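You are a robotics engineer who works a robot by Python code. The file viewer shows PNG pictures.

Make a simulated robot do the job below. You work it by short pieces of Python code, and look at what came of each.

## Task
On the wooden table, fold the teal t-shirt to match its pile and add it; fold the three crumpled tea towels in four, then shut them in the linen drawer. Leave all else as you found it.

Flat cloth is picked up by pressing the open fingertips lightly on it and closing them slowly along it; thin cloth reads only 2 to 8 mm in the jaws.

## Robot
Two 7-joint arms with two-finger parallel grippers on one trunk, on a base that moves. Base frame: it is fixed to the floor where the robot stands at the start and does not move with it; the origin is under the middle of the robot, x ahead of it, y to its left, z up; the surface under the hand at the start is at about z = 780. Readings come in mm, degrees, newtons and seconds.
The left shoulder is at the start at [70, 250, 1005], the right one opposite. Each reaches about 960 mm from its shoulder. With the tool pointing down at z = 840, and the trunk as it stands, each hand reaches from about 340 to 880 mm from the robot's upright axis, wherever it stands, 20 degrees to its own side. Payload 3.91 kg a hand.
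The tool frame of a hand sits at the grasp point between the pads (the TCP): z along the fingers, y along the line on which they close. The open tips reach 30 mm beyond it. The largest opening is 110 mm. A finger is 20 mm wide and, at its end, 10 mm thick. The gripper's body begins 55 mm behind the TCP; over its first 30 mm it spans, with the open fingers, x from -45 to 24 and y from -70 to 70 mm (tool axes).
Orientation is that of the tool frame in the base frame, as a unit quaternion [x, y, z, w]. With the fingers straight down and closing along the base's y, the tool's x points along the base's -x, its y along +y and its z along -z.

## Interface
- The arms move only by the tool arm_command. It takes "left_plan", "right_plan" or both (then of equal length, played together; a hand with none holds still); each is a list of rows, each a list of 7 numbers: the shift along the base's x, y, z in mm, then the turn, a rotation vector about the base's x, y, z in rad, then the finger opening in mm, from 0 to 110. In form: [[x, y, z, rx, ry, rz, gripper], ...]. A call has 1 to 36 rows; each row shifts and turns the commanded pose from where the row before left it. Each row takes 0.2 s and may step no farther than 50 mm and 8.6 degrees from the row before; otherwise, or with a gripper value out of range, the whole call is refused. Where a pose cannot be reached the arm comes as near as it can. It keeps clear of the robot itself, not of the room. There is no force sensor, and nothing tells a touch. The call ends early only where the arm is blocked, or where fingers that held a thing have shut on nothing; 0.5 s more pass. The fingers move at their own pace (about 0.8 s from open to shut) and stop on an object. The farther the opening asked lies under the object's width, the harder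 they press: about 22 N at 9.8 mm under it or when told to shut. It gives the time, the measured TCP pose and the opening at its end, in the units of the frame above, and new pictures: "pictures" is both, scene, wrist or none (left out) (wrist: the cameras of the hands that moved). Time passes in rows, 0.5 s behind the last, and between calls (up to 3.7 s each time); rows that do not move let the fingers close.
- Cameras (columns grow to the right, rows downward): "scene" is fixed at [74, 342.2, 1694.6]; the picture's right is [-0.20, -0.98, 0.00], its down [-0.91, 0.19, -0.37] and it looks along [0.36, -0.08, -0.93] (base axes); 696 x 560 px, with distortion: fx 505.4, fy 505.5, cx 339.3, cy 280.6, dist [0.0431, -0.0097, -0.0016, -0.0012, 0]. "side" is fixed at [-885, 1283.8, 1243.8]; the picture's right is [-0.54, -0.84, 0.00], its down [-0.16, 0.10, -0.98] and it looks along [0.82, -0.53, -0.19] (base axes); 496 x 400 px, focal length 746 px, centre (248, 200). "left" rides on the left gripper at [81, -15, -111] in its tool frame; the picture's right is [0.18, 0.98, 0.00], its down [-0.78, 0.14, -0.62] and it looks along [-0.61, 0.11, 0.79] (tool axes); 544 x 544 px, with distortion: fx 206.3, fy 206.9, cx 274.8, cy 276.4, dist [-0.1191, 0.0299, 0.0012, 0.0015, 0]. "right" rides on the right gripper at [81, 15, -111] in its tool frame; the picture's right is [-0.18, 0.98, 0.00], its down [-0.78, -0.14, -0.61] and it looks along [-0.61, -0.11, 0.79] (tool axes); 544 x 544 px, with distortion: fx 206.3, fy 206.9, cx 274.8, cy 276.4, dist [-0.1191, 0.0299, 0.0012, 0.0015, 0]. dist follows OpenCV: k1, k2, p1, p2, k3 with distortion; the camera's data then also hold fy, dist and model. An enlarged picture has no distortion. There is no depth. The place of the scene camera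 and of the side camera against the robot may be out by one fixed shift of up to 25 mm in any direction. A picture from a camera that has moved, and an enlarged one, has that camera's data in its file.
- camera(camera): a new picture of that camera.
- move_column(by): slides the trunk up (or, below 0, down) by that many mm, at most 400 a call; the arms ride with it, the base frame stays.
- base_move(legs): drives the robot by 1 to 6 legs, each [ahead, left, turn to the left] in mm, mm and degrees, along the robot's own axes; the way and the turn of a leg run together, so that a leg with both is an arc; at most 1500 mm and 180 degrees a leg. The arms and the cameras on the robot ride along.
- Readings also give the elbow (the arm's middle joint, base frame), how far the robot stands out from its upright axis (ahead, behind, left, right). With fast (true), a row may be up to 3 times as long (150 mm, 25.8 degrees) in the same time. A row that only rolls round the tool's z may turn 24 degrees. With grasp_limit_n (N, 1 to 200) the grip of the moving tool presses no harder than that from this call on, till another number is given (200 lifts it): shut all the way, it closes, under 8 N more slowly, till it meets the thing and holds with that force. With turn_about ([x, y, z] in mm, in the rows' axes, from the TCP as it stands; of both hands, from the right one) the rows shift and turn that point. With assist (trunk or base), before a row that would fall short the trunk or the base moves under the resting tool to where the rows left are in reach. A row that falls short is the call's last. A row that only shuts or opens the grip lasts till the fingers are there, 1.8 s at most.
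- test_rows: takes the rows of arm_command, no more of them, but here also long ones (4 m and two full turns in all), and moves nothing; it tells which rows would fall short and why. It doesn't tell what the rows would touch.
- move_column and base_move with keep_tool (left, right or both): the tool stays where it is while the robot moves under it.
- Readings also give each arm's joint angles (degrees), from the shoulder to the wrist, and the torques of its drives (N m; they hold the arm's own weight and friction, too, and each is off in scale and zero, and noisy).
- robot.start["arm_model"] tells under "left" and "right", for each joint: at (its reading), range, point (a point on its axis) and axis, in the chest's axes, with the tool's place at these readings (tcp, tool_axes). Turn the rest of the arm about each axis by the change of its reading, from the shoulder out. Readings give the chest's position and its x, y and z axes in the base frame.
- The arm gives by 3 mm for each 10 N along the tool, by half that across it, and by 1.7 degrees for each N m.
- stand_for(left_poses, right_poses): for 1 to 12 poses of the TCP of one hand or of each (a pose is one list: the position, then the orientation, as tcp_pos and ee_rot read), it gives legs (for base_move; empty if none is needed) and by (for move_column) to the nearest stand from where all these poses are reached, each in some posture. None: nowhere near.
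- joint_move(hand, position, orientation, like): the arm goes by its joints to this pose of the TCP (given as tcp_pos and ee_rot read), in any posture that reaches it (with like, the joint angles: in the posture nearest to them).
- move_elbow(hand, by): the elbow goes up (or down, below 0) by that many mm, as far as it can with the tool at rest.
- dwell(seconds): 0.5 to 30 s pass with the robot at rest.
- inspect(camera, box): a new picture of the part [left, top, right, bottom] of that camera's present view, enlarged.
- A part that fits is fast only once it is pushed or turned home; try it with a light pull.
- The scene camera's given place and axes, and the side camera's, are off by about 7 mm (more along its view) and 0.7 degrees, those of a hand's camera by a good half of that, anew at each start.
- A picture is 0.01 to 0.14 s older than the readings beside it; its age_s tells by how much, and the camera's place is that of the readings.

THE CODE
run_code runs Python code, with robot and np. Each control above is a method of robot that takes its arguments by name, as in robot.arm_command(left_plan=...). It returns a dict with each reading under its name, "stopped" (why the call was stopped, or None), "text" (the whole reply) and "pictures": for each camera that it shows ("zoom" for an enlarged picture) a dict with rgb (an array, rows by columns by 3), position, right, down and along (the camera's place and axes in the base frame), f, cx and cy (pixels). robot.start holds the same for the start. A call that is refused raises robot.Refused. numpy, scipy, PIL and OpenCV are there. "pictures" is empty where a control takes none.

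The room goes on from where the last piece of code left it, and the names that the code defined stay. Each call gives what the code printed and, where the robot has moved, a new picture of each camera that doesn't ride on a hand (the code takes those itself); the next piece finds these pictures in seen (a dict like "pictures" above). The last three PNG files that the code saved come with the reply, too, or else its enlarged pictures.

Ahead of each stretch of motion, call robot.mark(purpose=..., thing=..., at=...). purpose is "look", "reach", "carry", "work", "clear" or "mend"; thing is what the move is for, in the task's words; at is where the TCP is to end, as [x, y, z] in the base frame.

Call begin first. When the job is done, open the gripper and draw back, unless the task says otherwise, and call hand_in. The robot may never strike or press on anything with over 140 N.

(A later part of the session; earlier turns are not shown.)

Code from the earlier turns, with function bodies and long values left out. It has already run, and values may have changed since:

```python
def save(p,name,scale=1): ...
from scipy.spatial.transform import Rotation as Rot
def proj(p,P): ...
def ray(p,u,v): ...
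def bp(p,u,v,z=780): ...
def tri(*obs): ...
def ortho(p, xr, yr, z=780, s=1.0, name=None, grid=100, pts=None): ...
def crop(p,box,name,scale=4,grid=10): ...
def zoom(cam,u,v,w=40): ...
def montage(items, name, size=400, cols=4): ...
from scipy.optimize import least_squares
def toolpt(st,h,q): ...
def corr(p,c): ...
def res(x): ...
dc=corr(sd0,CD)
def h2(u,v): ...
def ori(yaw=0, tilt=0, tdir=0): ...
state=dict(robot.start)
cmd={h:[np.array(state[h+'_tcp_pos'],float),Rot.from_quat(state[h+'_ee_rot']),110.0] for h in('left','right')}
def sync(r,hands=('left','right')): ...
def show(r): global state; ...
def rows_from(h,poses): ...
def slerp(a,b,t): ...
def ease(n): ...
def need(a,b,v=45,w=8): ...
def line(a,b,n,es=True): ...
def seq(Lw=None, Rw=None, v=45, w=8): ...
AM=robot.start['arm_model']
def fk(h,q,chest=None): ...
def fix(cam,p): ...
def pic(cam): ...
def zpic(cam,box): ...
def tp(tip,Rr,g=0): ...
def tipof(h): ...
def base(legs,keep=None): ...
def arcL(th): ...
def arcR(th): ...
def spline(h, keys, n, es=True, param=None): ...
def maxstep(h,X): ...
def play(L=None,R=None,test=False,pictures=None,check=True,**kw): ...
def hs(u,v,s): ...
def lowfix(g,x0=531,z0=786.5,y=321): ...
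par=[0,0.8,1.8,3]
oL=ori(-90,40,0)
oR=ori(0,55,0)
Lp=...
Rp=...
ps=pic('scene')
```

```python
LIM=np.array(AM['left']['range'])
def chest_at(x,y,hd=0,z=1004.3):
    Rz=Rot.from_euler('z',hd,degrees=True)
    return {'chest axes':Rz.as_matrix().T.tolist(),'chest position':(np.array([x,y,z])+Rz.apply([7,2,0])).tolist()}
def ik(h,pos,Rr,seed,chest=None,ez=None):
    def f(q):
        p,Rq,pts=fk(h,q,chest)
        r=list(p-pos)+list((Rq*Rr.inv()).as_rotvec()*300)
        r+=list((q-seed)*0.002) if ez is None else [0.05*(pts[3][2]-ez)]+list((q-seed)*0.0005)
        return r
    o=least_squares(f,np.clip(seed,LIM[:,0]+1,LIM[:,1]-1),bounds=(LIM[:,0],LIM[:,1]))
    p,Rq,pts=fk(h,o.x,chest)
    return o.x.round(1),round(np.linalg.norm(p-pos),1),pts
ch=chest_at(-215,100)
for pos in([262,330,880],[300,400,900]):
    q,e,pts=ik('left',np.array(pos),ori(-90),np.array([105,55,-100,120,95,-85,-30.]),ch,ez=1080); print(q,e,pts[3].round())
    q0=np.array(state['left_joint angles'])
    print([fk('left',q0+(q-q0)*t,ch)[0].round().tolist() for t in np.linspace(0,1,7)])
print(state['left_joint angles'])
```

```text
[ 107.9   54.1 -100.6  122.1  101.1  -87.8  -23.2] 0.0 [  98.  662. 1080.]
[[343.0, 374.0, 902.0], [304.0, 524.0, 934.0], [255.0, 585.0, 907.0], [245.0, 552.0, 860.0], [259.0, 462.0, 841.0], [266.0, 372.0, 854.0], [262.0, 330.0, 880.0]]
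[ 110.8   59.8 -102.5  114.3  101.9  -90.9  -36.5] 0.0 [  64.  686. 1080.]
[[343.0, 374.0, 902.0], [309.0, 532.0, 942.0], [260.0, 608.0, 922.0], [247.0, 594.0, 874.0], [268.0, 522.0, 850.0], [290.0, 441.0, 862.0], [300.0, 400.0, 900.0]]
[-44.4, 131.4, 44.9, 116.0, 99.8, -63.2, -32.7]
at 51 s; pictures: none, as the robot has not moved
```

```python
robot.mark(purpose='reach',thing='teal t-shirt, near hem corner and near sleeve',at=[257,331,905])
r=base([[-65,40,0]])
q,e,pts=ik('left',np.array([257,331,905]),ori(-90),np.array([105,55,-100,120,95,-85,-30.]),state,ez=1090); print(q,e)
try:
    r=robot.joint_move(hand='left',position=[257,331,905],orientation=ori(-90).as_quat().tolist(),like=q.tolist()); sync(r,['left']); show(r)
except robot.Refused as ex: print('refused',ex)
```

```text
t 52.6 stopped None base [-216.7, 105.9, -0.5] chest z 1004.2
  left [343.4, 373.0, 896.7] err [0. 0. 0.] 0.0 w 32.4 elb [60.1, 641.1, 1191.0] q [-44.5, 131.5, 44.9, 116.0, 99.8, -63.2, -32.7] tq [20.1, 7.17, 9.72, -2.68]
  right [297.2, -151.3, 898.0] err [0. 0. 0.] 0.0 w 31.7 elb [65.8, -481.0, 1069.8] q [107.8, 58.8, -97.5, 125.5, -94.7, 83.6, -113.1] tq [16.58, -3.05, 9.69, -1.74]
[110.6  54.5 -99.5 121.6 104.  -90.  -23.6] 0.0
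t 59.4 stopped None base [-216.6, 105.9, -0.5] chest z 1004.2
  left [257.1, 331.3, 905.6] err [0. 0. 0.] 0.0 w 32.4 elb [93.1, 665.0, 1079.0] q [107.9, 54.6, -95.7, 122.0, 103.5, -92.1, -22.6] tq [19.33, -2.96, 10.91, -1.83]
  right [297.0, -151.3, 898.2] err [-0.2  0.   0.2] 0.0 w 31.7 elb [66.9, -482.2, 1068.0] q [107.2, 58.9, -96.8, 125.6, -94.9, 83.9, -113.1] tq [17.54, -2.73, 8.93, -1.84]
at 59 s; pictures: scene, side
```

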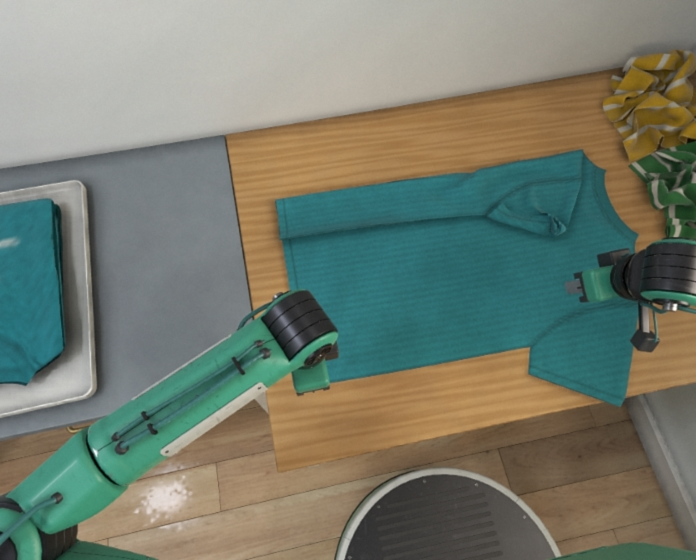

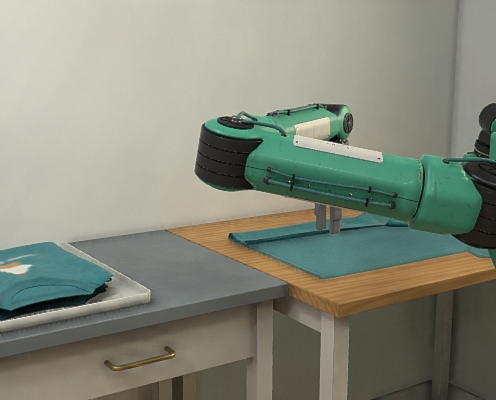

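```python
robot.mark(purpose='reach',thing='teal t-shirt, near hem corner and near sleeve',at=[141,-145,845])
YR=-122.4
Lp,Rp=seq([([257,331,845],ori(-90),32)],[([141,-145,845],ori(YR),32)])
print(len(Rp))
r=play(Lp,Rp)
pl=pic('left');pr=pic('right')
def fingers(h,g=None,tip=None,Rr=None):
    g=state[h+'_gripper_width'] if g is None else g
    Rr=Rot.from_quat(state[h+'_ee_rot']) if Rr is None else Rr
    tip=np.array(state[h+'_tcp_pos'])+Rr.apply([0,0,30]) if tip is None else np.asarray(tip,float)
    return [tip+Rr.apply([a,s*(g/2+b),0]) for s in(-1,1) for a in(-10,10) for b in(0,10)]
ortho(pl,(180,340),(250,410),z=782,name='o1.png',s=4,grid=20,pts=fingers('left'))
ortho(pr,(60,260),(-240,-40),z=785,name='o2.png',s=4,grid=20,pts=fingers('right'))
```

```text
17
t 63.2 stopped None base [-216.6, 105.9, -0.5] chest z 1004.7
  left [257.1, 331.0, 845.1] err [0.1 0.  0.1] 0.1 w 32.4 elb [98.0, 667.0, 1052.0] q [101.7, 55.1, -98.5, 123.5, 96.2, -87.1, -22.0] tq [19.77, -1.93, 10.56, -0.73]
  right [139.6, -144.6, 846.0] err [-1.4  0.4  1. ] 0.1 w 31.7 elb [37.0, -502.2, 1049.0] q [104.4, 64.5, -98.7, 142.8, -82.9, 87.6, 19.8] tq [13.62, -2.93, 7.37, -2.05]
at 63 s; pictures: scene, side, o1.png, o2.png
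```

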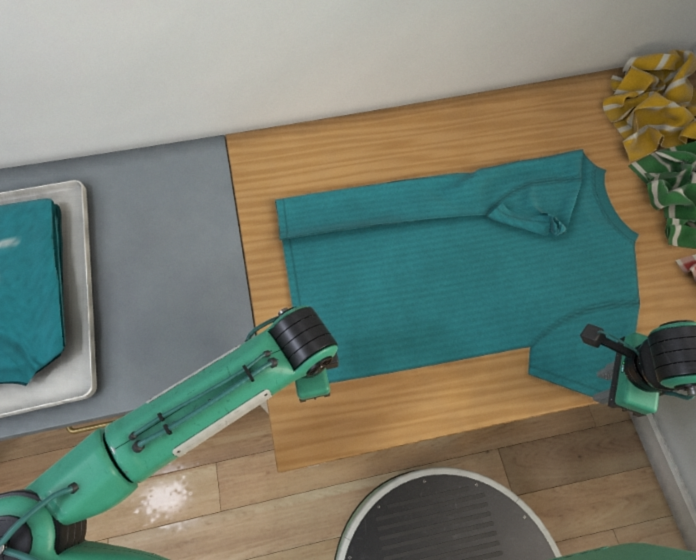

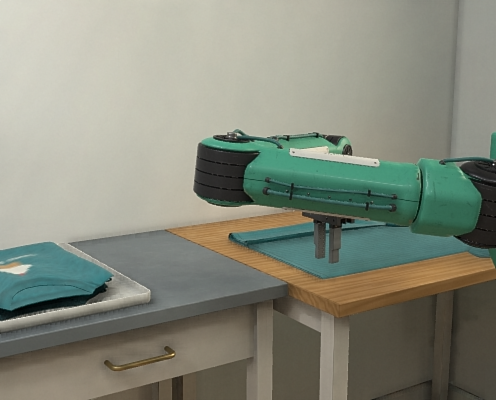

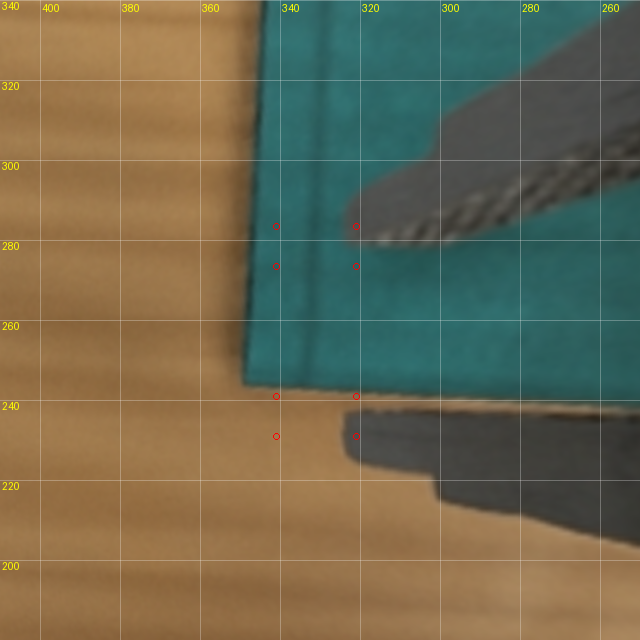

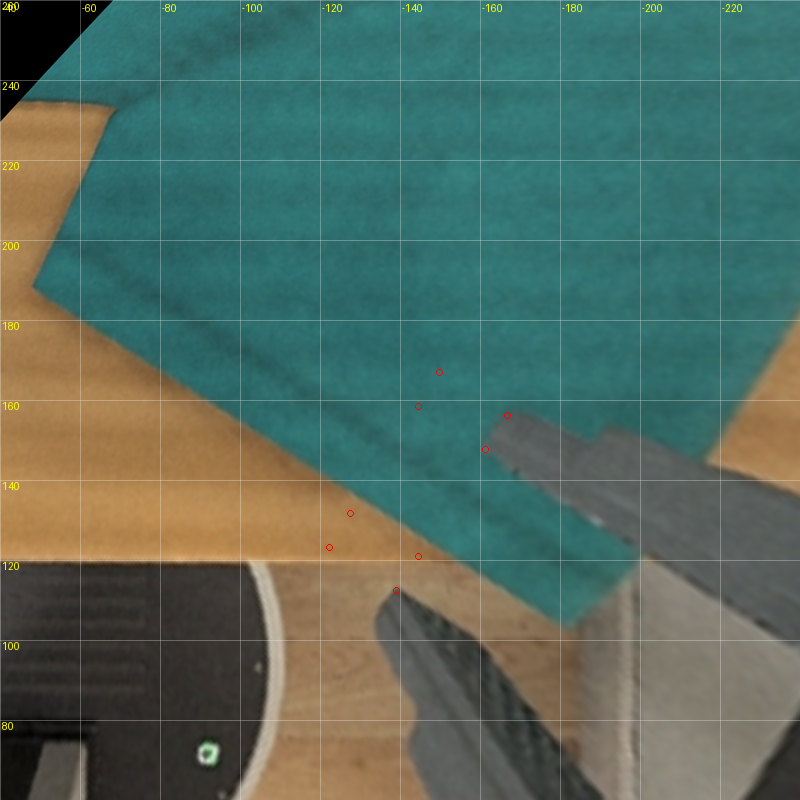

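```python
nR=np.array([0.845,-0.536,0])
pL=np.array([258,333,807.5]); pR=np.array([145,-144.5,810.])
Lp=[(np.array([258,333,822.]),ori(-90),32),(pL+[0,0,4],ori(-90),32),(pL,ori(-90),32),(pL,ori(-90),32)]
Rp=[(pR+[0,0,14],ori(YR),32),(pR+[0,0,4],ori(YR),32),(pR,ori(YR),32),(pR,ori(YR),32)]
robot.mark(purpose='reach',thing='teal t-shirt, near hem corner and near sleeve',at=pR.tolist())
r=play(Lp,Rp)
eL=r['left_tcp_pos'][2]-pL[2]; eR=r['right_tcp_pos'][2]-pR[2]
if 1.2<eL<7 and 1.2<eR<7:
    gs=[25,18,12,0,0]
    Lp=[(pL+[(32-g)*0.45,0,0],ori(-90),g) for g in gs]; Rp=[(pR+nR*(32-g)*0.45,ori(YR),g) for g in gs]
    robot.mark(purpose='work',thing='teal t-shirt: pinch the near side',at=Rp[-1][0].tolist())
    r=play(Lp,Rp)
save(zpic('right',[190,170,360,330]),'r.png',1.5); save(zpic('left',[190,170,360,330]),'l.png',1.5)
```

```text
t 64.0 stopped None base [-216.6, 105.9, -0.5] chest z 1003.7
  left [258.0, 333.0, 810.2] err [0.  0.  2.7] 0.6 w 32.2 elb [100.0, 665.9, 1042.1] q [99.9, 54.8, -102.0, 123.7, 91.9, -83.7, -21.6] tq [15.52, -1.54, 6.45, -0.26]
  right [144.2, -144.2, 813.8] err [-0.8  0.3  3.8] 0.3 w 31.7 elb [42.1, -499.9, 1038.9] q [101.8, 64.0, -102.8, 142.4, -89.0, 84.4, 19.7] tq [9.65, -2.4, 4.54, -0.59]
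t 65.3 stopped None base [-216.7, 105.9, -0.5] chest z 1003.3
  left [271.2, 333.6, 810.5] err [-1.2  0.6  3. ] 0.3 w 3.4 elb [104.9, 662.9, 1040.9] q [99.5, 54.0, -101.7, 121.2, 92.4, -83.8, -23.3] tq [17.08, -1.39, 7.97, -0.75]
  right [155.3, -151.1, 813.9] err [-1.9  1.1  3.9] 0.4 w 3.8 elb [38.0, -503.0, 1037.0] q [101.6, 64.7, -102.6, 140.5, -88.8, 84.6, 17.3] tq [10.84, -0.84, 4.69, -0.87]
at 65 s; pictures: scene, side, r.png, l.png
```

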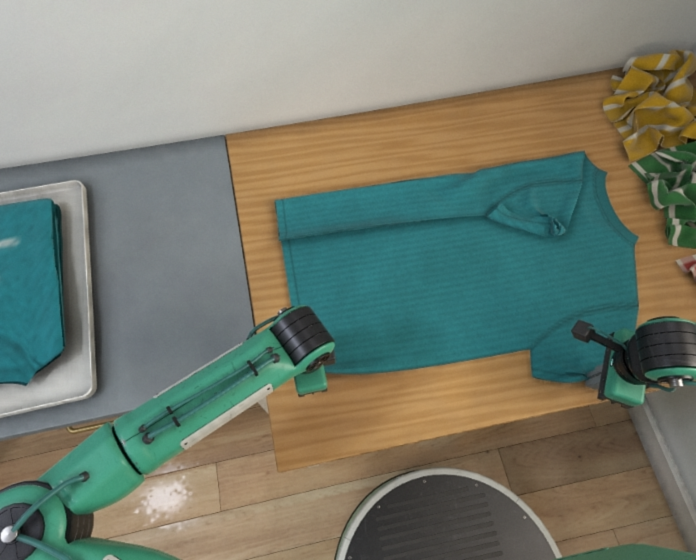

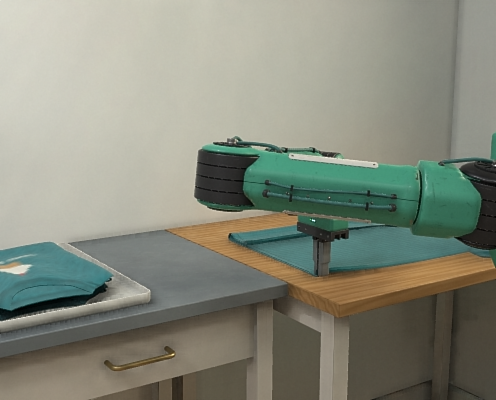

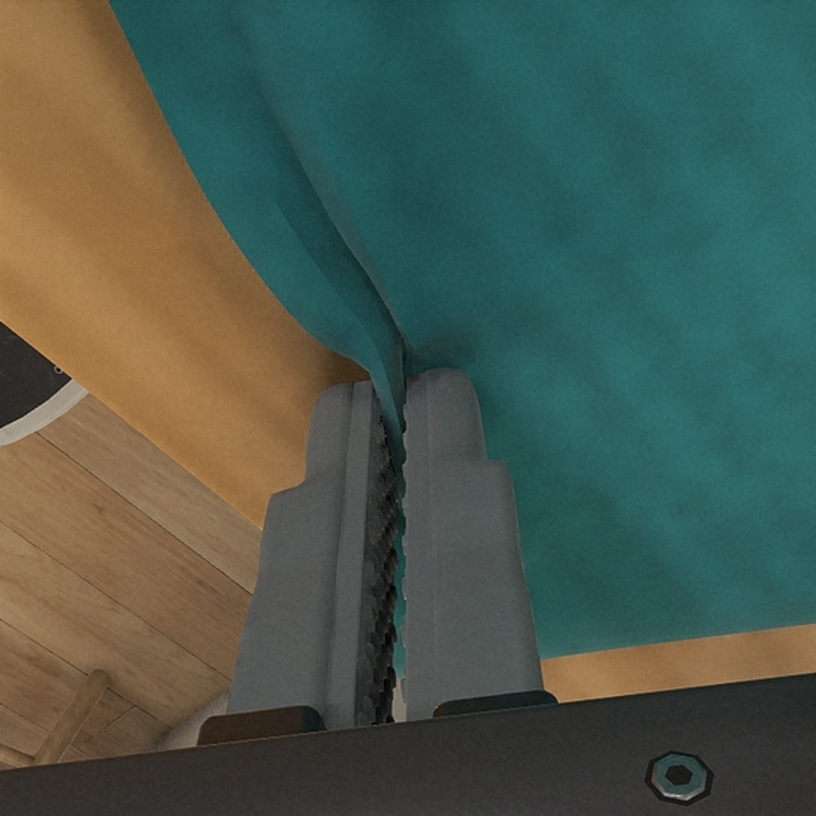

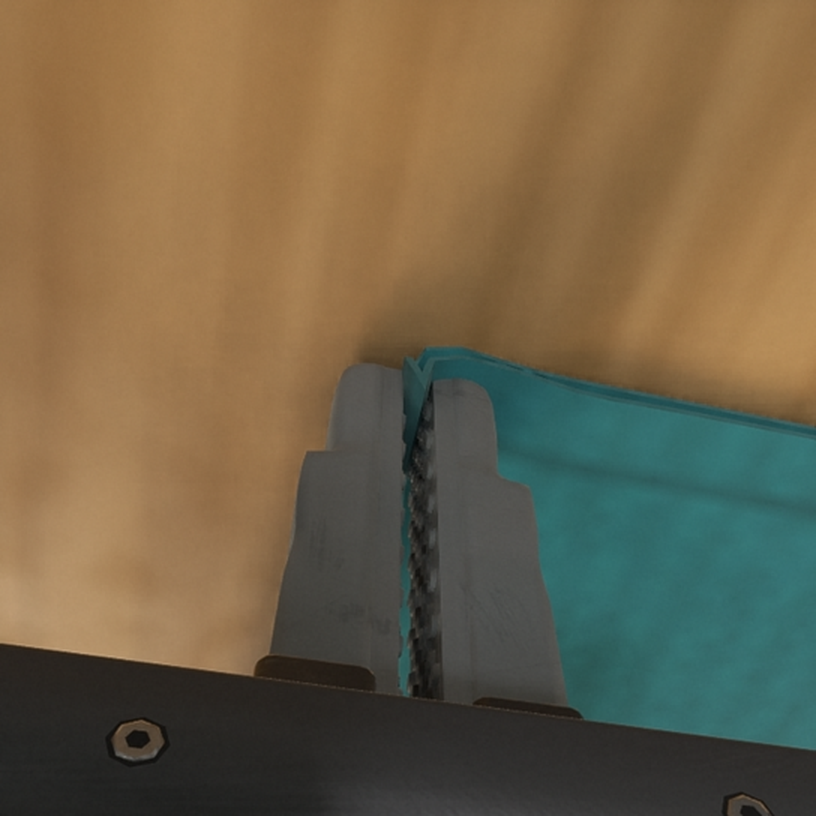

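```python
save(pic('right'),'r.png',1.5)
def arcL(th):
    s=th/180
    return tp([338-66*np.cos(np.radians(th)),333-2*s,781+s*18+58*np.sin(np.radians(th))],ori(-90,32*s,180))
def arcR(th):
    s=th/180
    return tp([328-173*np.cos(np.radians(th)),-152-3*np.sin(np.radians(th)),785+s*38+150*np.sin(np.radians(th))],ori(YR,22*s,180))
ths=180*ease(17)
Lp=[arcL(t) for t in ths]; Rp=[arcR(t) for t in ths]
robot.mark(purpose='work',thing='teal t-shirt: fold the near side in',at=Rp[-1][0].tolist())
r=play(Lp,Rp)
ps=pic('scene'); ortho(ps,(50,850),(-500,450),z=790,name='o1.png',s=1.5,grid=50)
save(zpic('side',[220,190,440,290]),'z1.png',2)
```

```text
t 69.3 stopped None base [-216.6, 105.9, -0.5] chest z 1003.0
  left [420.1, 331.7, 823.6] err [ 0.2  0.7 -0.8] 0.3 w 2.9 elb [210.1, 536.2, 1028.8] q [94.8, 30.5, -101.4, 68.1, 116.5, -108.8, -50.9] tq [29.98, -0.92, 10.19, -0.86]
  right [512.2, -151.6, 851.6] err [-0.   0.4  0.8] 0.0 w 3.6 elb [230.1, -277.9, 1046.9] q [97.2, 21.5, -103.3, 45.8, -69.0, 107.0, -33.4] tq [31.25, -0.11, 7.27, -2.04]
at 69 s; pictures: scene, side, r.png, o1.png, z1.png
```

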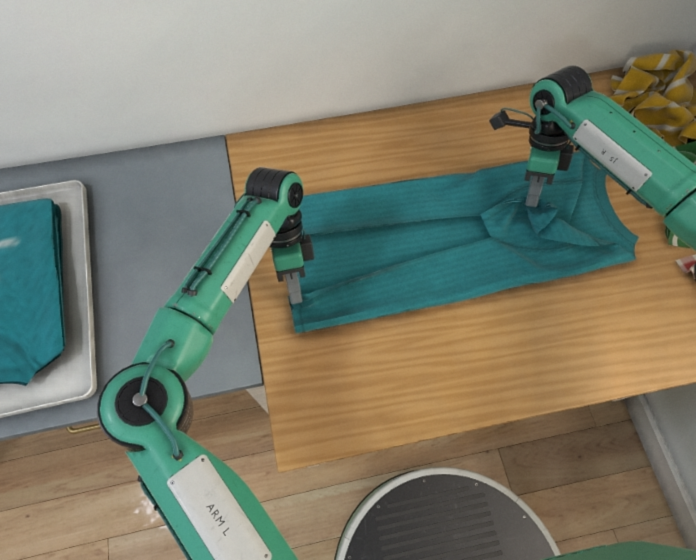

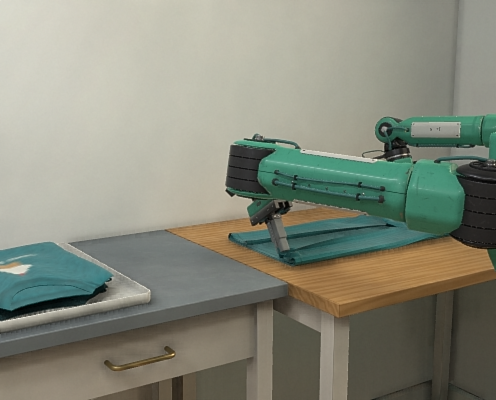

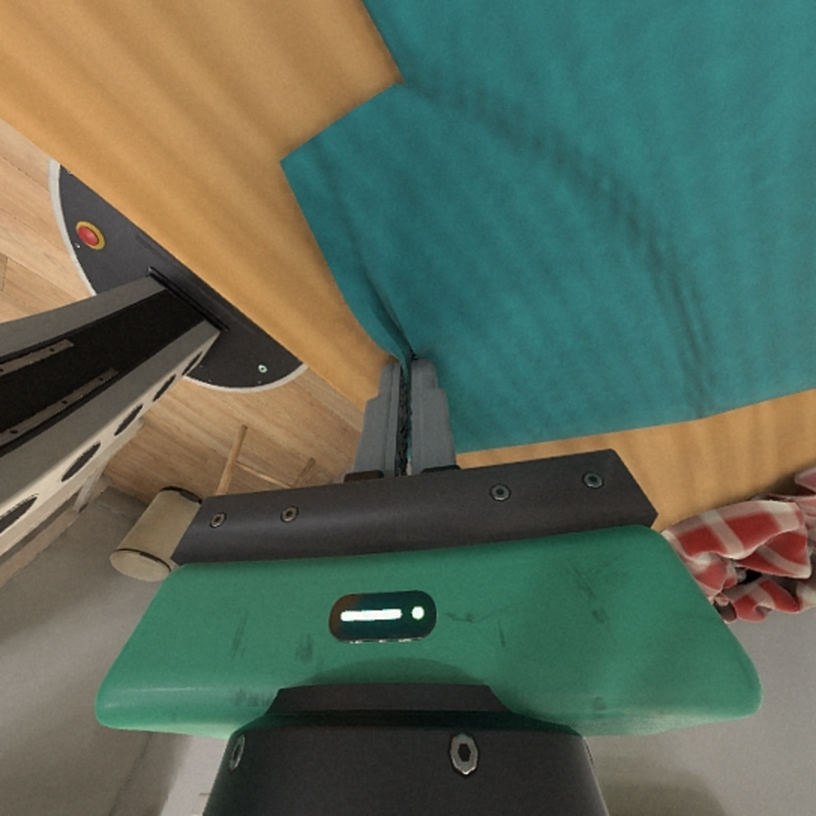

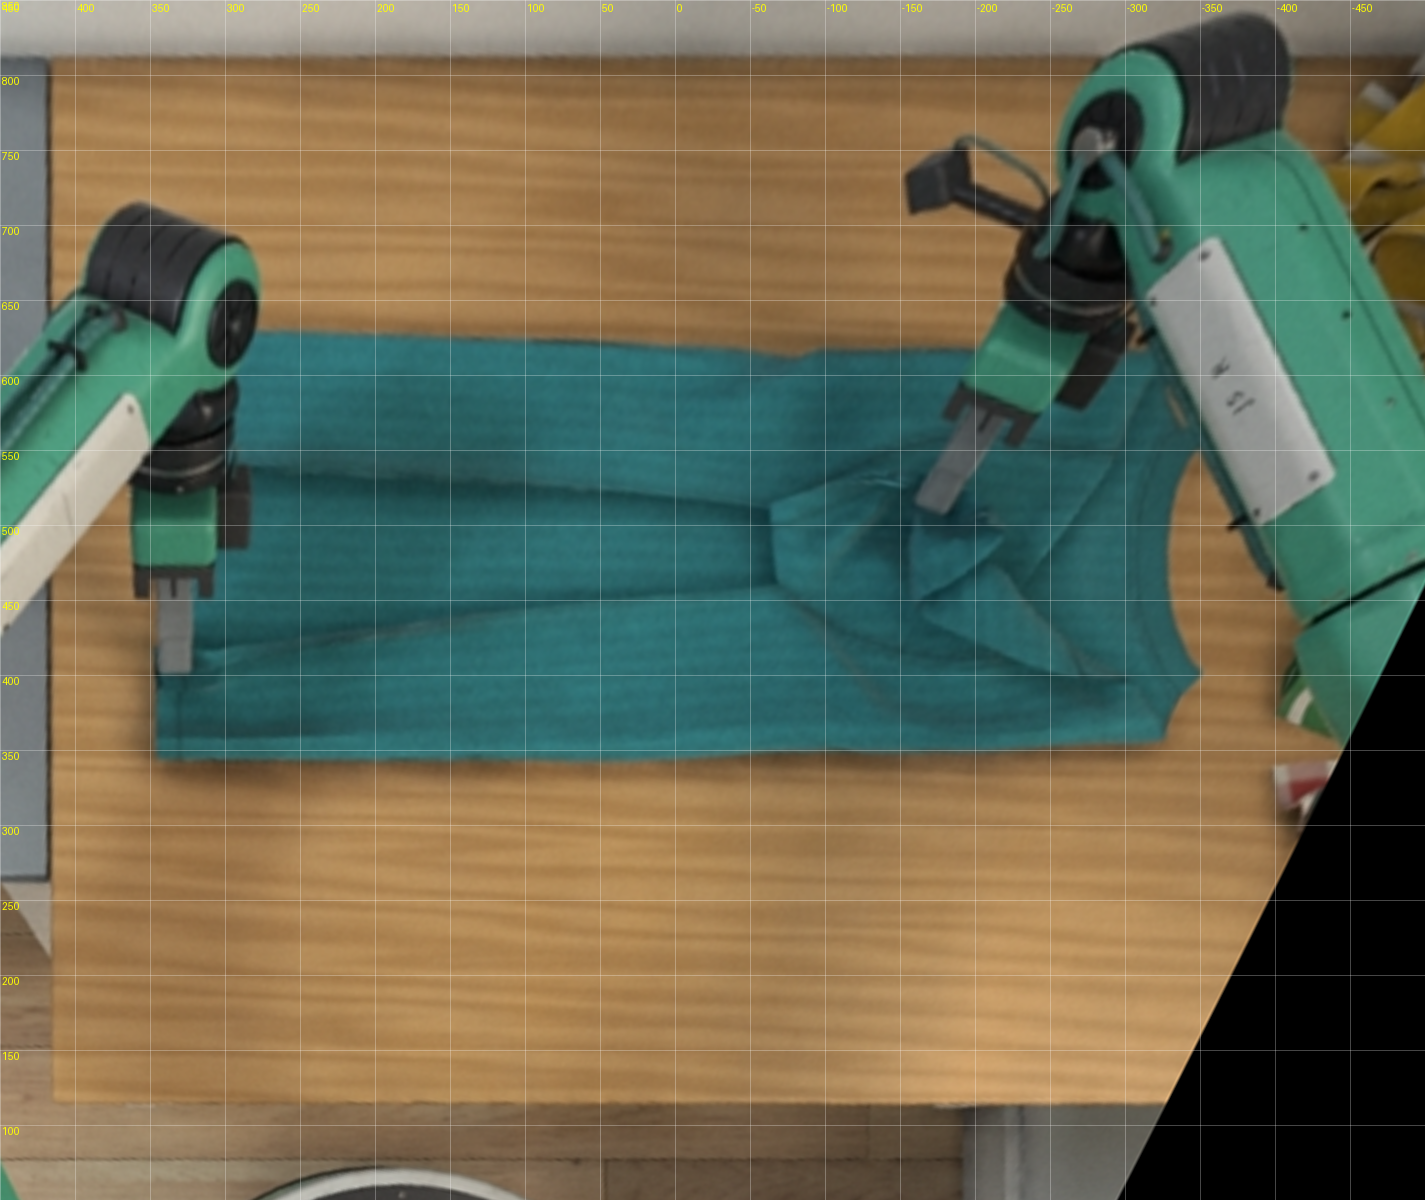

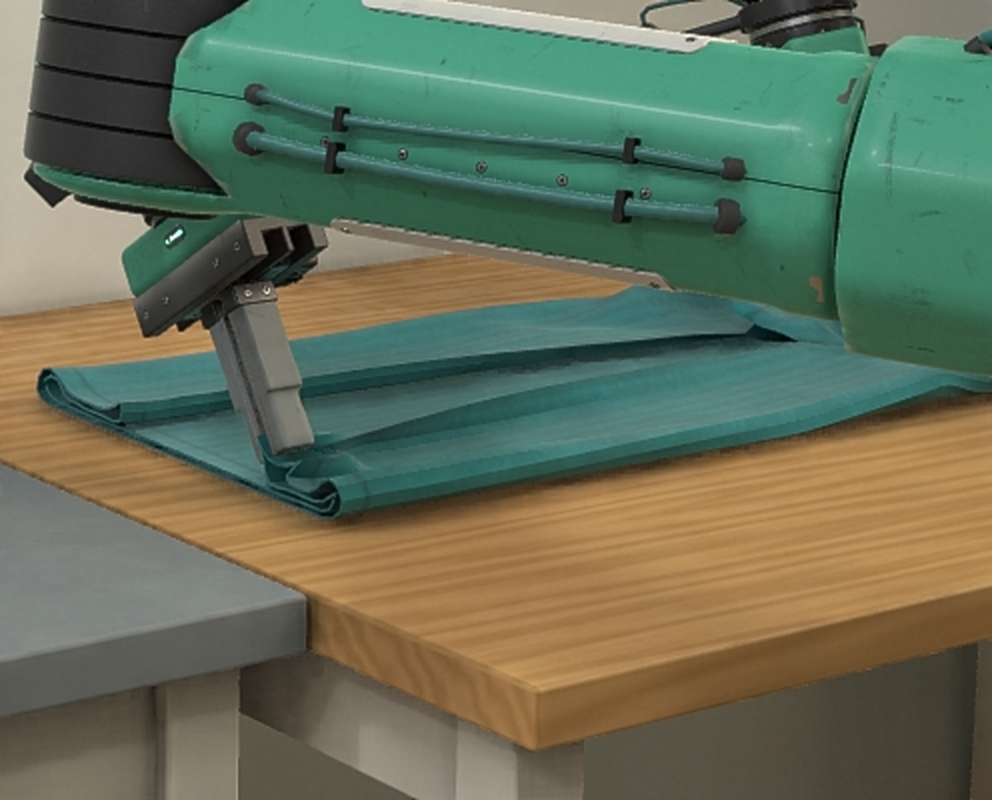

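```python
oL=ori(-90,32,180); oR=ori(YR,22,180)
Lp=[tp([416,331,801],oL,0),tp([430,331,799],oL,0),tp([431,331,799],oL,0),tp([431,331,802],oL,14),tp([433,331,805],oL,24),tp([445,331,811],ori(-90,29,180),26),tp([462,331,826],ori(-94,23,180),30),tp([478,331,848],ori(-100,17,180),34),tp([488,331,868],ori(-106,12,180),38)]
Rp=[tp([502,-154,819],oR,0),tp([503,-156,814],oR,0),tp([503,-156,812],oR,0),tp([503,-156,814],oR,14),tp([505,-157,817],oR,26),tp([512,-160,826],ori(YR,19,180),28),tp([515,-158,845],ori(YR-4,14,180),30),tp([510,-150,868],ori(YR-9,8,180),34),tp([500,-135,885],ori(YR-14,3,180),38)]
robot.mark(purpose='clear',thing='teal t-shirt: let go of the near side',at=Rp[-1][0].tolist())
r=play(Lp,Rp)
ps=pic('scene'); ortho(ps,(250,750),(-450,450),z=790,name='o1.png',s=1.7,grid=50)
save(pic('right'),'r.png',1.5);save(pic('left'),'l.png',1.5)
d=ray(dc,450,262); print('chest corner',[(dc['position']+(Y-dc['position'][1])/d[1]*d).round() for Y in(130,170)])
```

```text
t 71.8 stopped None base [-216.6, 105.9, -0.5] chest z 1003.2
  left [494.3, 331.2, 897.1] err [ 0.1  0.2 -0.2] 0.2 w 37.9 elb [210.2, 522.0, 1080.1] q [102.8, 28.2, -101.5, 63.1, 108.9, -99.9, -71.4] tq [31.5, -0.99, 10.08, -0.88]
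  right [500.8, -135.3, 915.1] err [-0.8 -0.3  0.1] 0.3 w 37.9 elb [194.1, -335.9, 1099.9] q [106.6, 30.4, -103.8, 68.2, -73.4, 92.8, -7.8] tq [27.87, -1.7, 10.0, -2.61]
chest corner [array([110., 130., 815.]), array([ 75., 170., 830.])]
at 72 s; pictures: scene, side, o1.png, r.png, l.png
```

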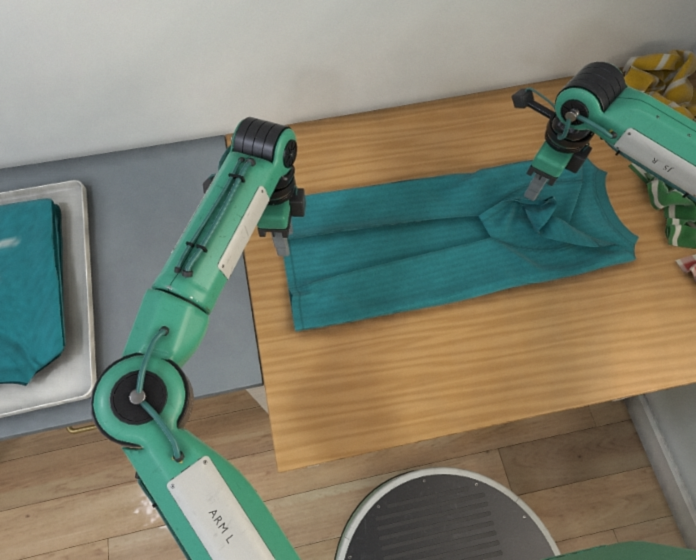

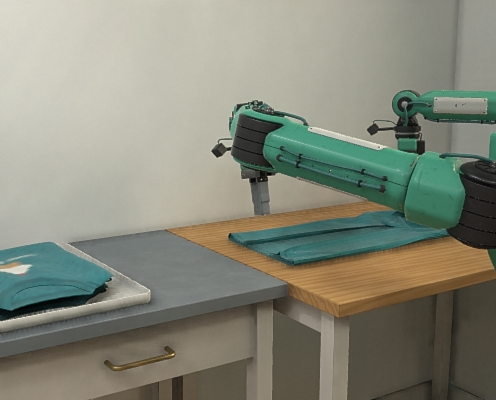

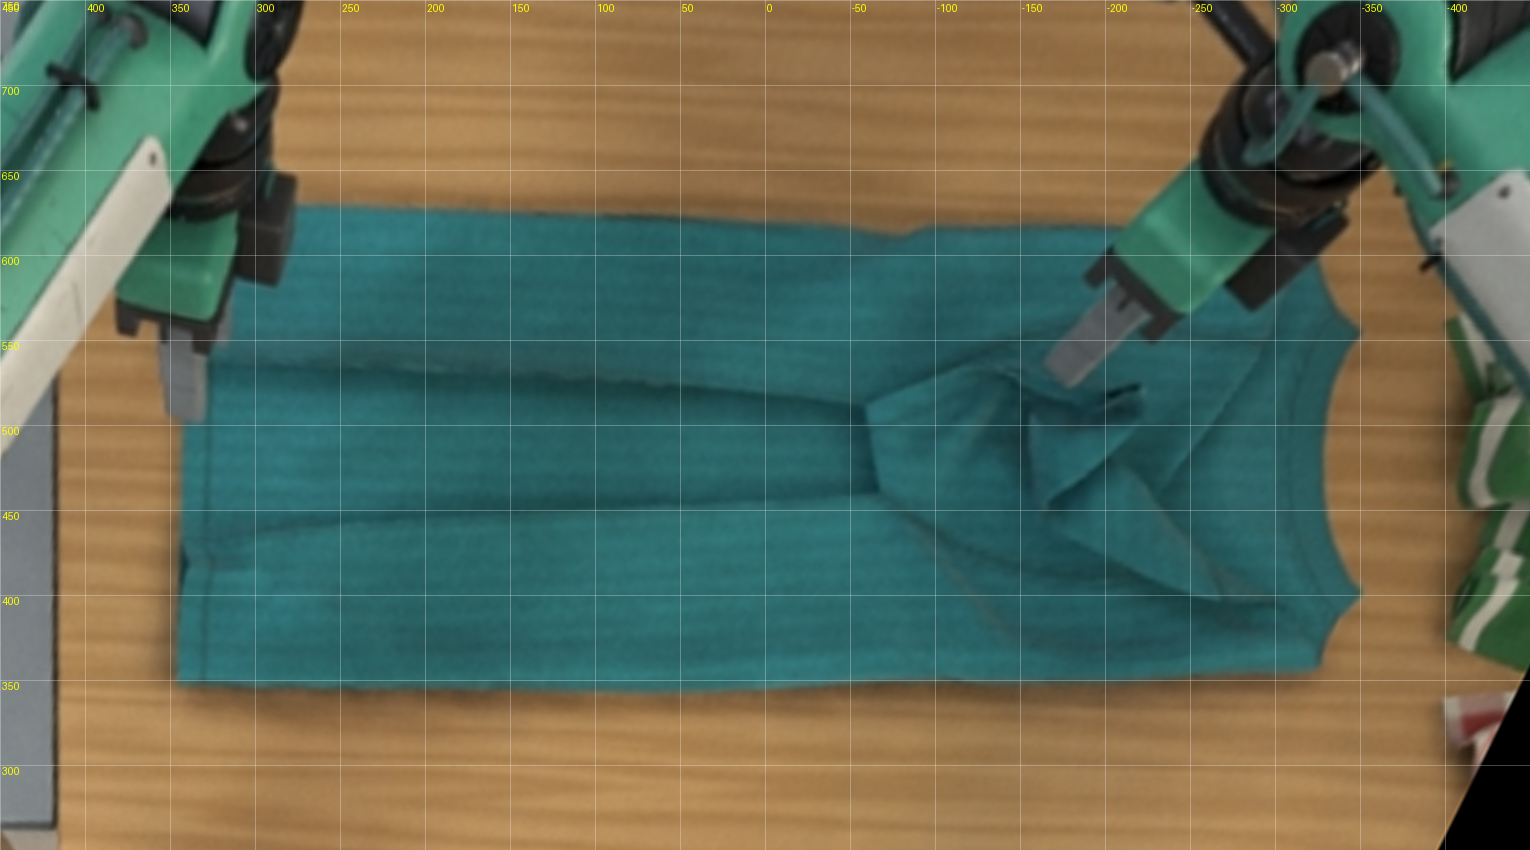

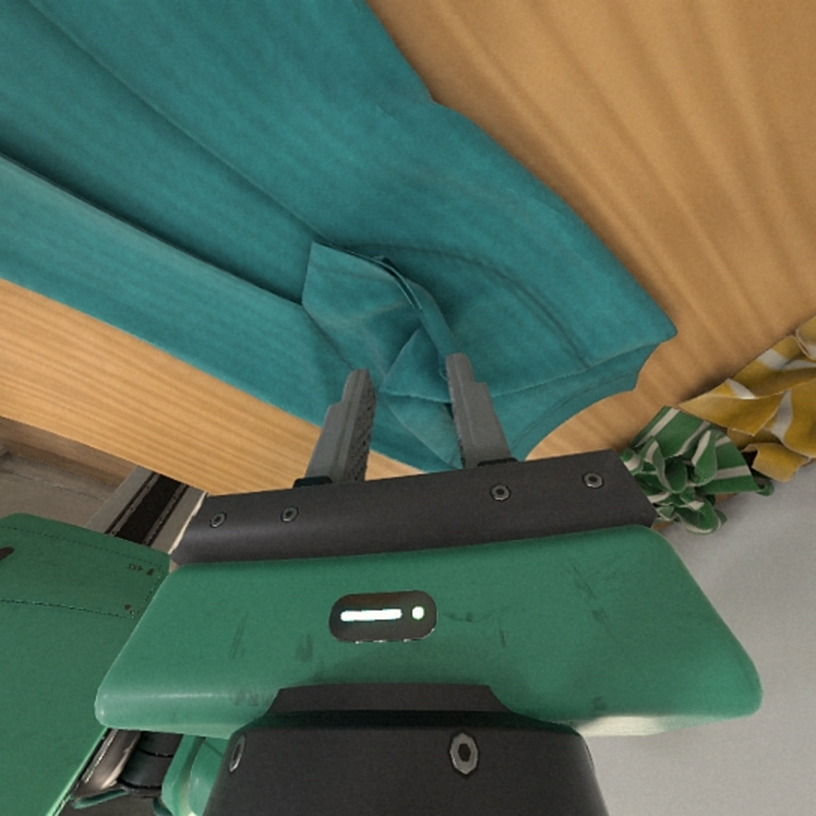

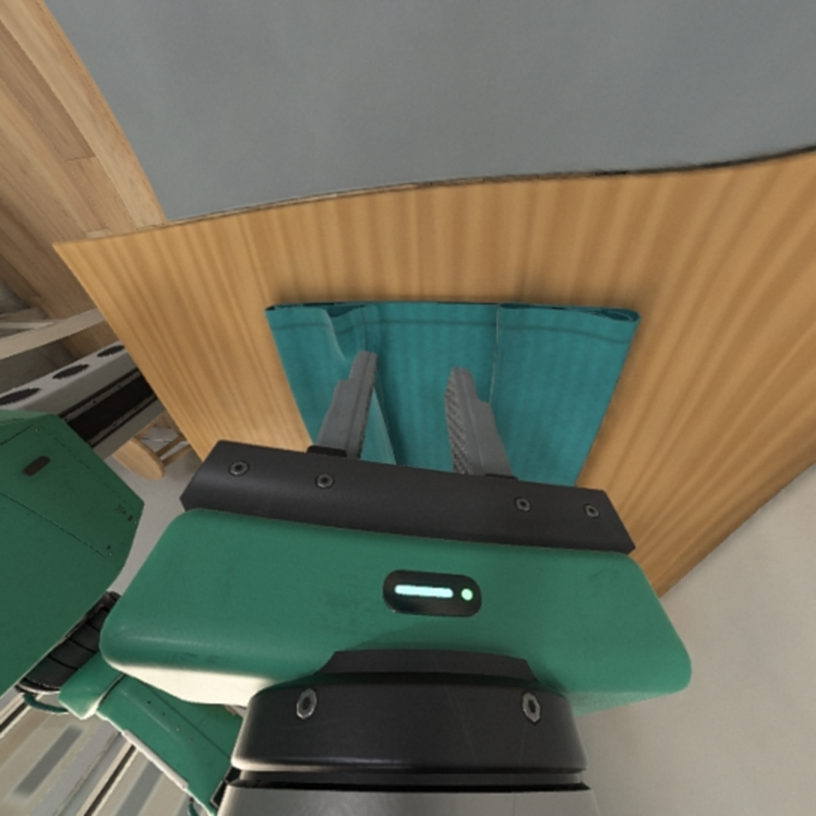

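```python
z1=zpic('scene',[470,160,620,280]); save(z1,'z1.png',1.5)
z2=zpic('right',[180,140,350,310]); save(z2,'z2.png',2)
z3=zpic('side',[340,195,420,245]); save(z3,'z3.png',2)
def segd(a,b,c,d):
    t=np.linspace(0,1,15)[:,None]; A=a+(b-a)*t; B=c+(d-c)*t
    return np.linalg.norm(A[:,None]-B[None],axis=2).min()
def simple_arm(sh,wr,side,ez=50):
    d=wr-sh; L=np.linalg.norm(d)
    if L>765 or L<255: return None
    u=d/L; a=(400**2-375**2+L*L)/(2*L); rr=np.sqrt(400**2-a*a)
    n=np.cross([0,0,1],u)*side; n/=np.linalg.norm(n); up=np.cross(u,n)*side
    c=sh+a*u; s=np.clip((sh[2]+ez-c[2])/(rr*abs(up[2])),-1,1); up=up*np.sign(up[2])
    return c+rr*(n*np.sqrt(1-s*s)+up*s)
def clearance(bx,by,hd,wl,wr,z=1005):
    Rz=Rot.from_euler('z',hd,degrees=True); b=np.array([bx,by,z])
    sl=b+Rz.apply([74,250,0]); sr=b+Rz.apply([74,-250,0])
    el=simple_arm(sl,wl,1); er=simple_arm(sr,wr,-1)
    if el is None or er is None: return -999,None,None
    dn=np.array([0,0,-150.])
    A=[(sl,el),(el,wl),(wl,wl+dn)];B=[(sr,er),(er,wr),(wr,wr+dn)]
    return min(segd(*a,*b) for a in A for b in B),el,er
best=[]
for bx in range(-200,1,25):
  for by in range(40,400,30):
    for hd in range(-60,1,10):
        if np.hypot(bx-135,by-400)<345: continue
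        c=[];ok=True
        for y in(310,0,-320):
            cc,el,er=clearance(bx,by,hd,np.array([605,y,1005.]),np.array([372,y,1005.])); c.append(cc)
            if cc<0 or er[1]<-570: ok=False;break
        if ok: best.append((round(min(c)),bx,by,hd,np.round(c)))
print(sorted(best,key=lambda a:-a[0])[:8])
for nm,ys in(('start',(310,150)),('end',(0,-340))):
  best=[]
  for bx in range(-250,-49,25):
    for by in range(40,600,30):
      for hd in (-40,-30,-20,0):
        if np.hypot(bx-135,by-400)<345: continue
        c=[clearance(bx,by,hd,np.array([605,y,1005.]),np.array([372,y,1005.])) for y in ys]
        if min(k[0] for k in c)>0 and min(k[2][1] for k in c)>-560: best.append((round(min(k[0] for k in c)),bx,by,hd))
  print(nm,sorted(best,key=lambda a:-a[0])[:12])
```

```text
[(176, -25, 70, -20, array([176., 227., 197.])), (172, -50, 100, -30, array([172., 228., 205.])), (167, -75, 70, -30, array([167., 223., 205.])), (166, -100, 100, -40, array([166., 224., 209.])), (165, -50, 70, -30, array([165., 227., 217.])), (162, -75, 100, -40, array([162., 227., 219.])), (160, -50, 40, -30, array([160., 226., 222.])), (159, -125, 100, -40, array([159., 219., 193.]))]
start [(188, -200, 310, -40), (186, -225, 370, -40), (185, -225, 400, -40), (184, -50, 100, -20), (183, -225, 340, -40), (183, -200, 280, -40), (182, -200, 310, -30), (181, -125, 160, -30), (180, -175, 220, -40), (180, -150, 190, -40), (180, -150, 190, -30), (180, -100, 130, -30)]
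end [(227, -50, 40, -40), (226, -50, 70, -40), (224, -75, 40, -40), (222, -50, 100, -40), (221, -75, 70, -40), (218, -100, 40, -40), (214, -75, 100, -40), (213, -100, 70, -40), (210, -50, 70, -30), (209, -125, 40, -40), (209, -75, 40, -30), (200, -125, 70, -40)]
at 72 s; pictures: z1.png, z2.png, z3.png
```

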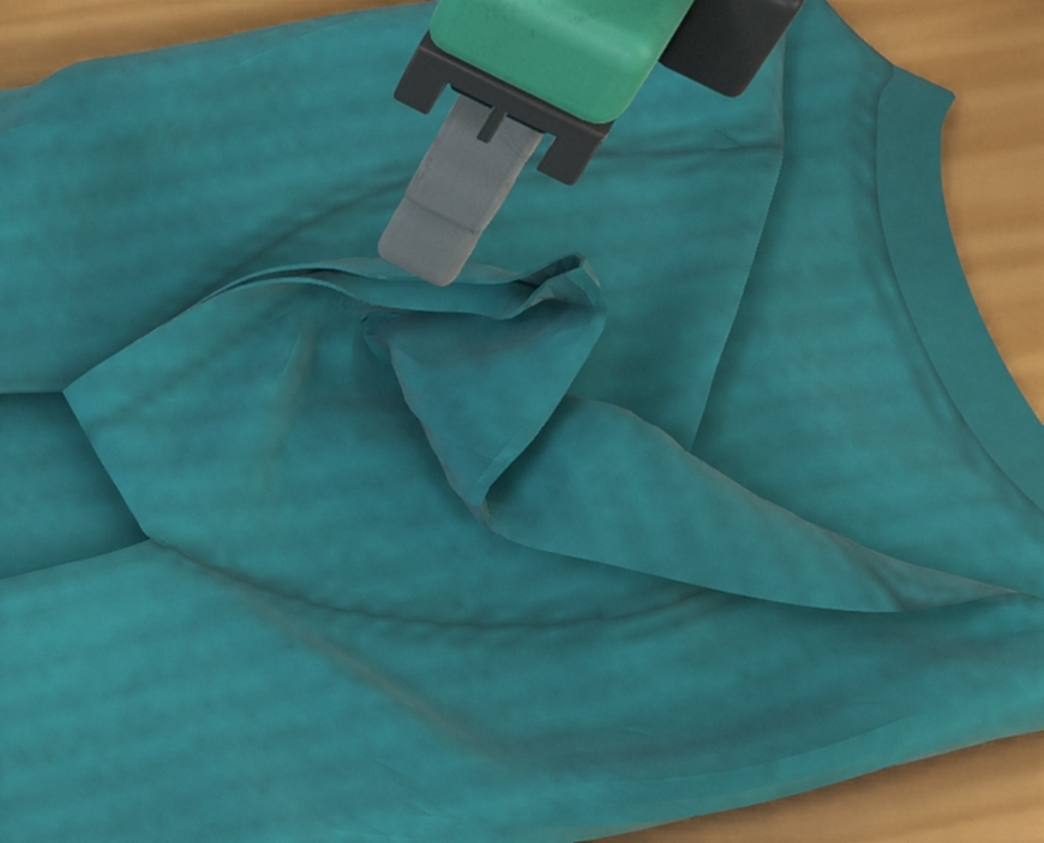

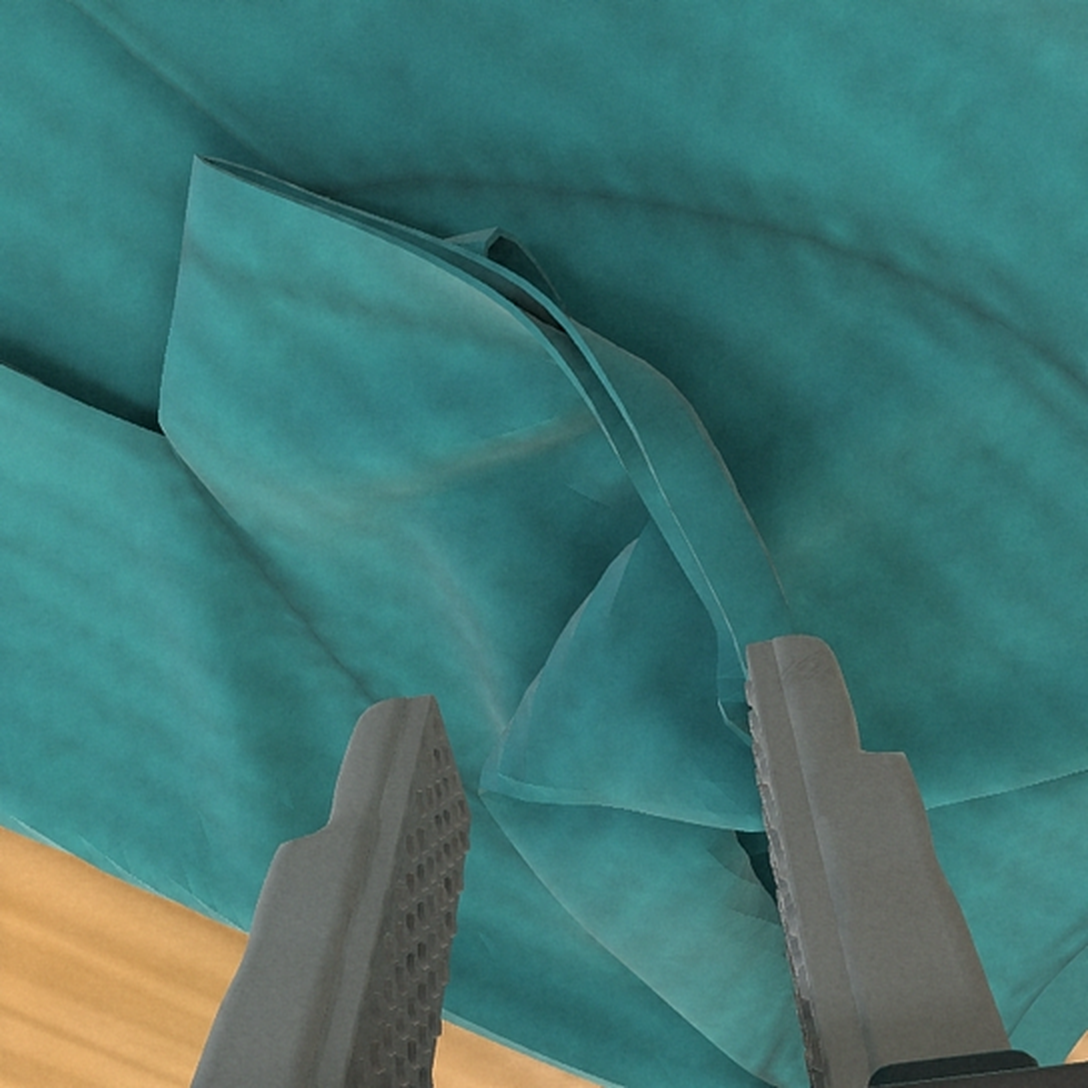

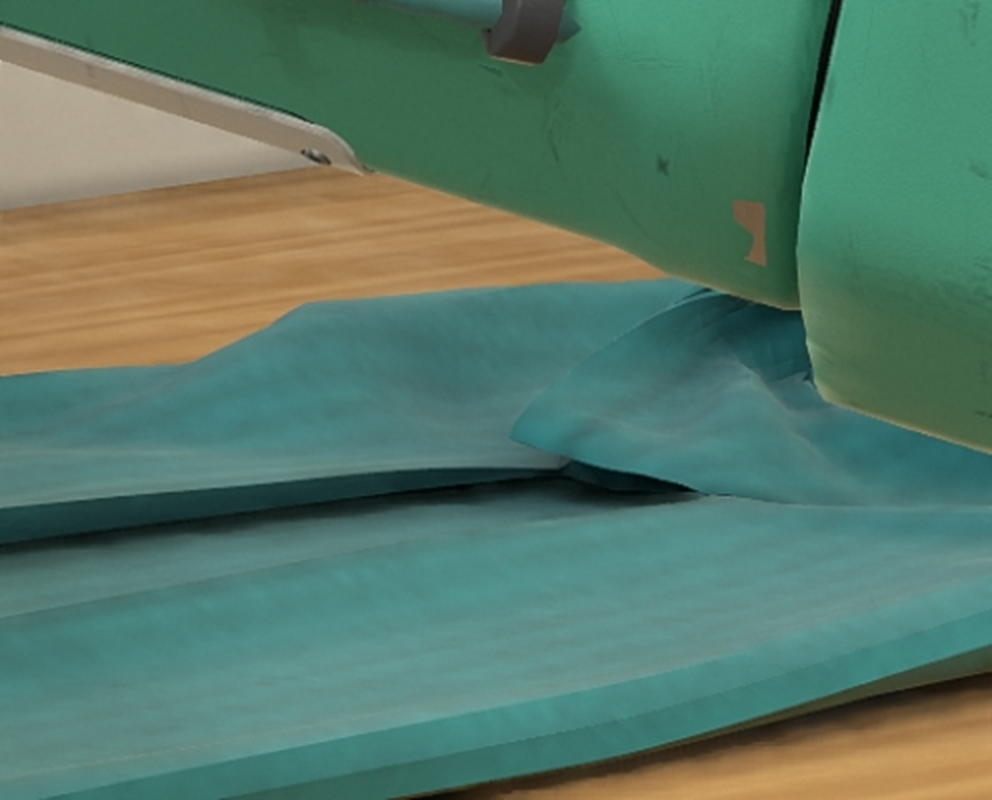

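```python
print(tri((z1,*hs(320,277,1.5)),(z2,*hs(500,298,2))),tri((z1,*hs(510,317,1.5)),(z2,*hs(715,620,2))))
robot.mark(purpose='work',thing='teal t-shirt: pat the sleeves flat',at=[512,-160,822])
Rp=spline('right',[tp([483,-160,850],ori(-172),44),tp([492,-161,826],ori(-180),44),tp([511,-161,801],ori(-180),44),tp([513,-161,792],ori(-180),44)],9)
Rp+=[tp([513,-161,792],ori(-180),44)]
Rp+=[tp([513,-161,805],ori(-180),44),tp([508,-155,830],ori(-180),44),tp([498,-135,858],ori(-180),42),tp([488,-110,870],ori(-180),40)]
Lp=line(cmd['left'],(np.array([560,322,895.]),ori(-180),40),len(Rp))
print(maxstep('right',Rp),maxstep('left',Lp))
r=play(Lp,Rp)
save(zpic('scene',[470,160,620,280]),'z1.png',1.5); save(zpic('side',[340,195,420,245]),'z3.png',2)
```

```text
(array([ 514.219, -111.714,  832.413]), [11.3, 11.3]) (array([ 491.   , -167.436,  824.361]), [6.2, 6.2])
(np.float64(35.8), np.float64(6.4)) (np.float64(5.1), np.float64(5.8))
t 75.3 stopped None base [-216.6, 105.9, -0.5] chest z 1004.3
  left [561.1, 322.5, 894.2] err [ 1.1  0.5 -0.8] 0.2 w 37.9 elb [224.9, 491.0, 1069.0] q [100.4, 23.5, -98.2, 53.7, 99.9, -92.0, -149.9] tq [31.27, -1.12, 9.93, -1.06]
  right [487.5, -109.9, 900.4] err [-0.5  0.1  0.4] 0.3 w 41.0 elb [190.9, -337.9, 1106.9] q [107.8, 30.8, -106.7, 74.8, -73.6, 87.1, 41.0] tq [27.3, -0.62, 9.99, -2.61]
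at 75 s; pictures: scene, side, z1.png, z3.png
```

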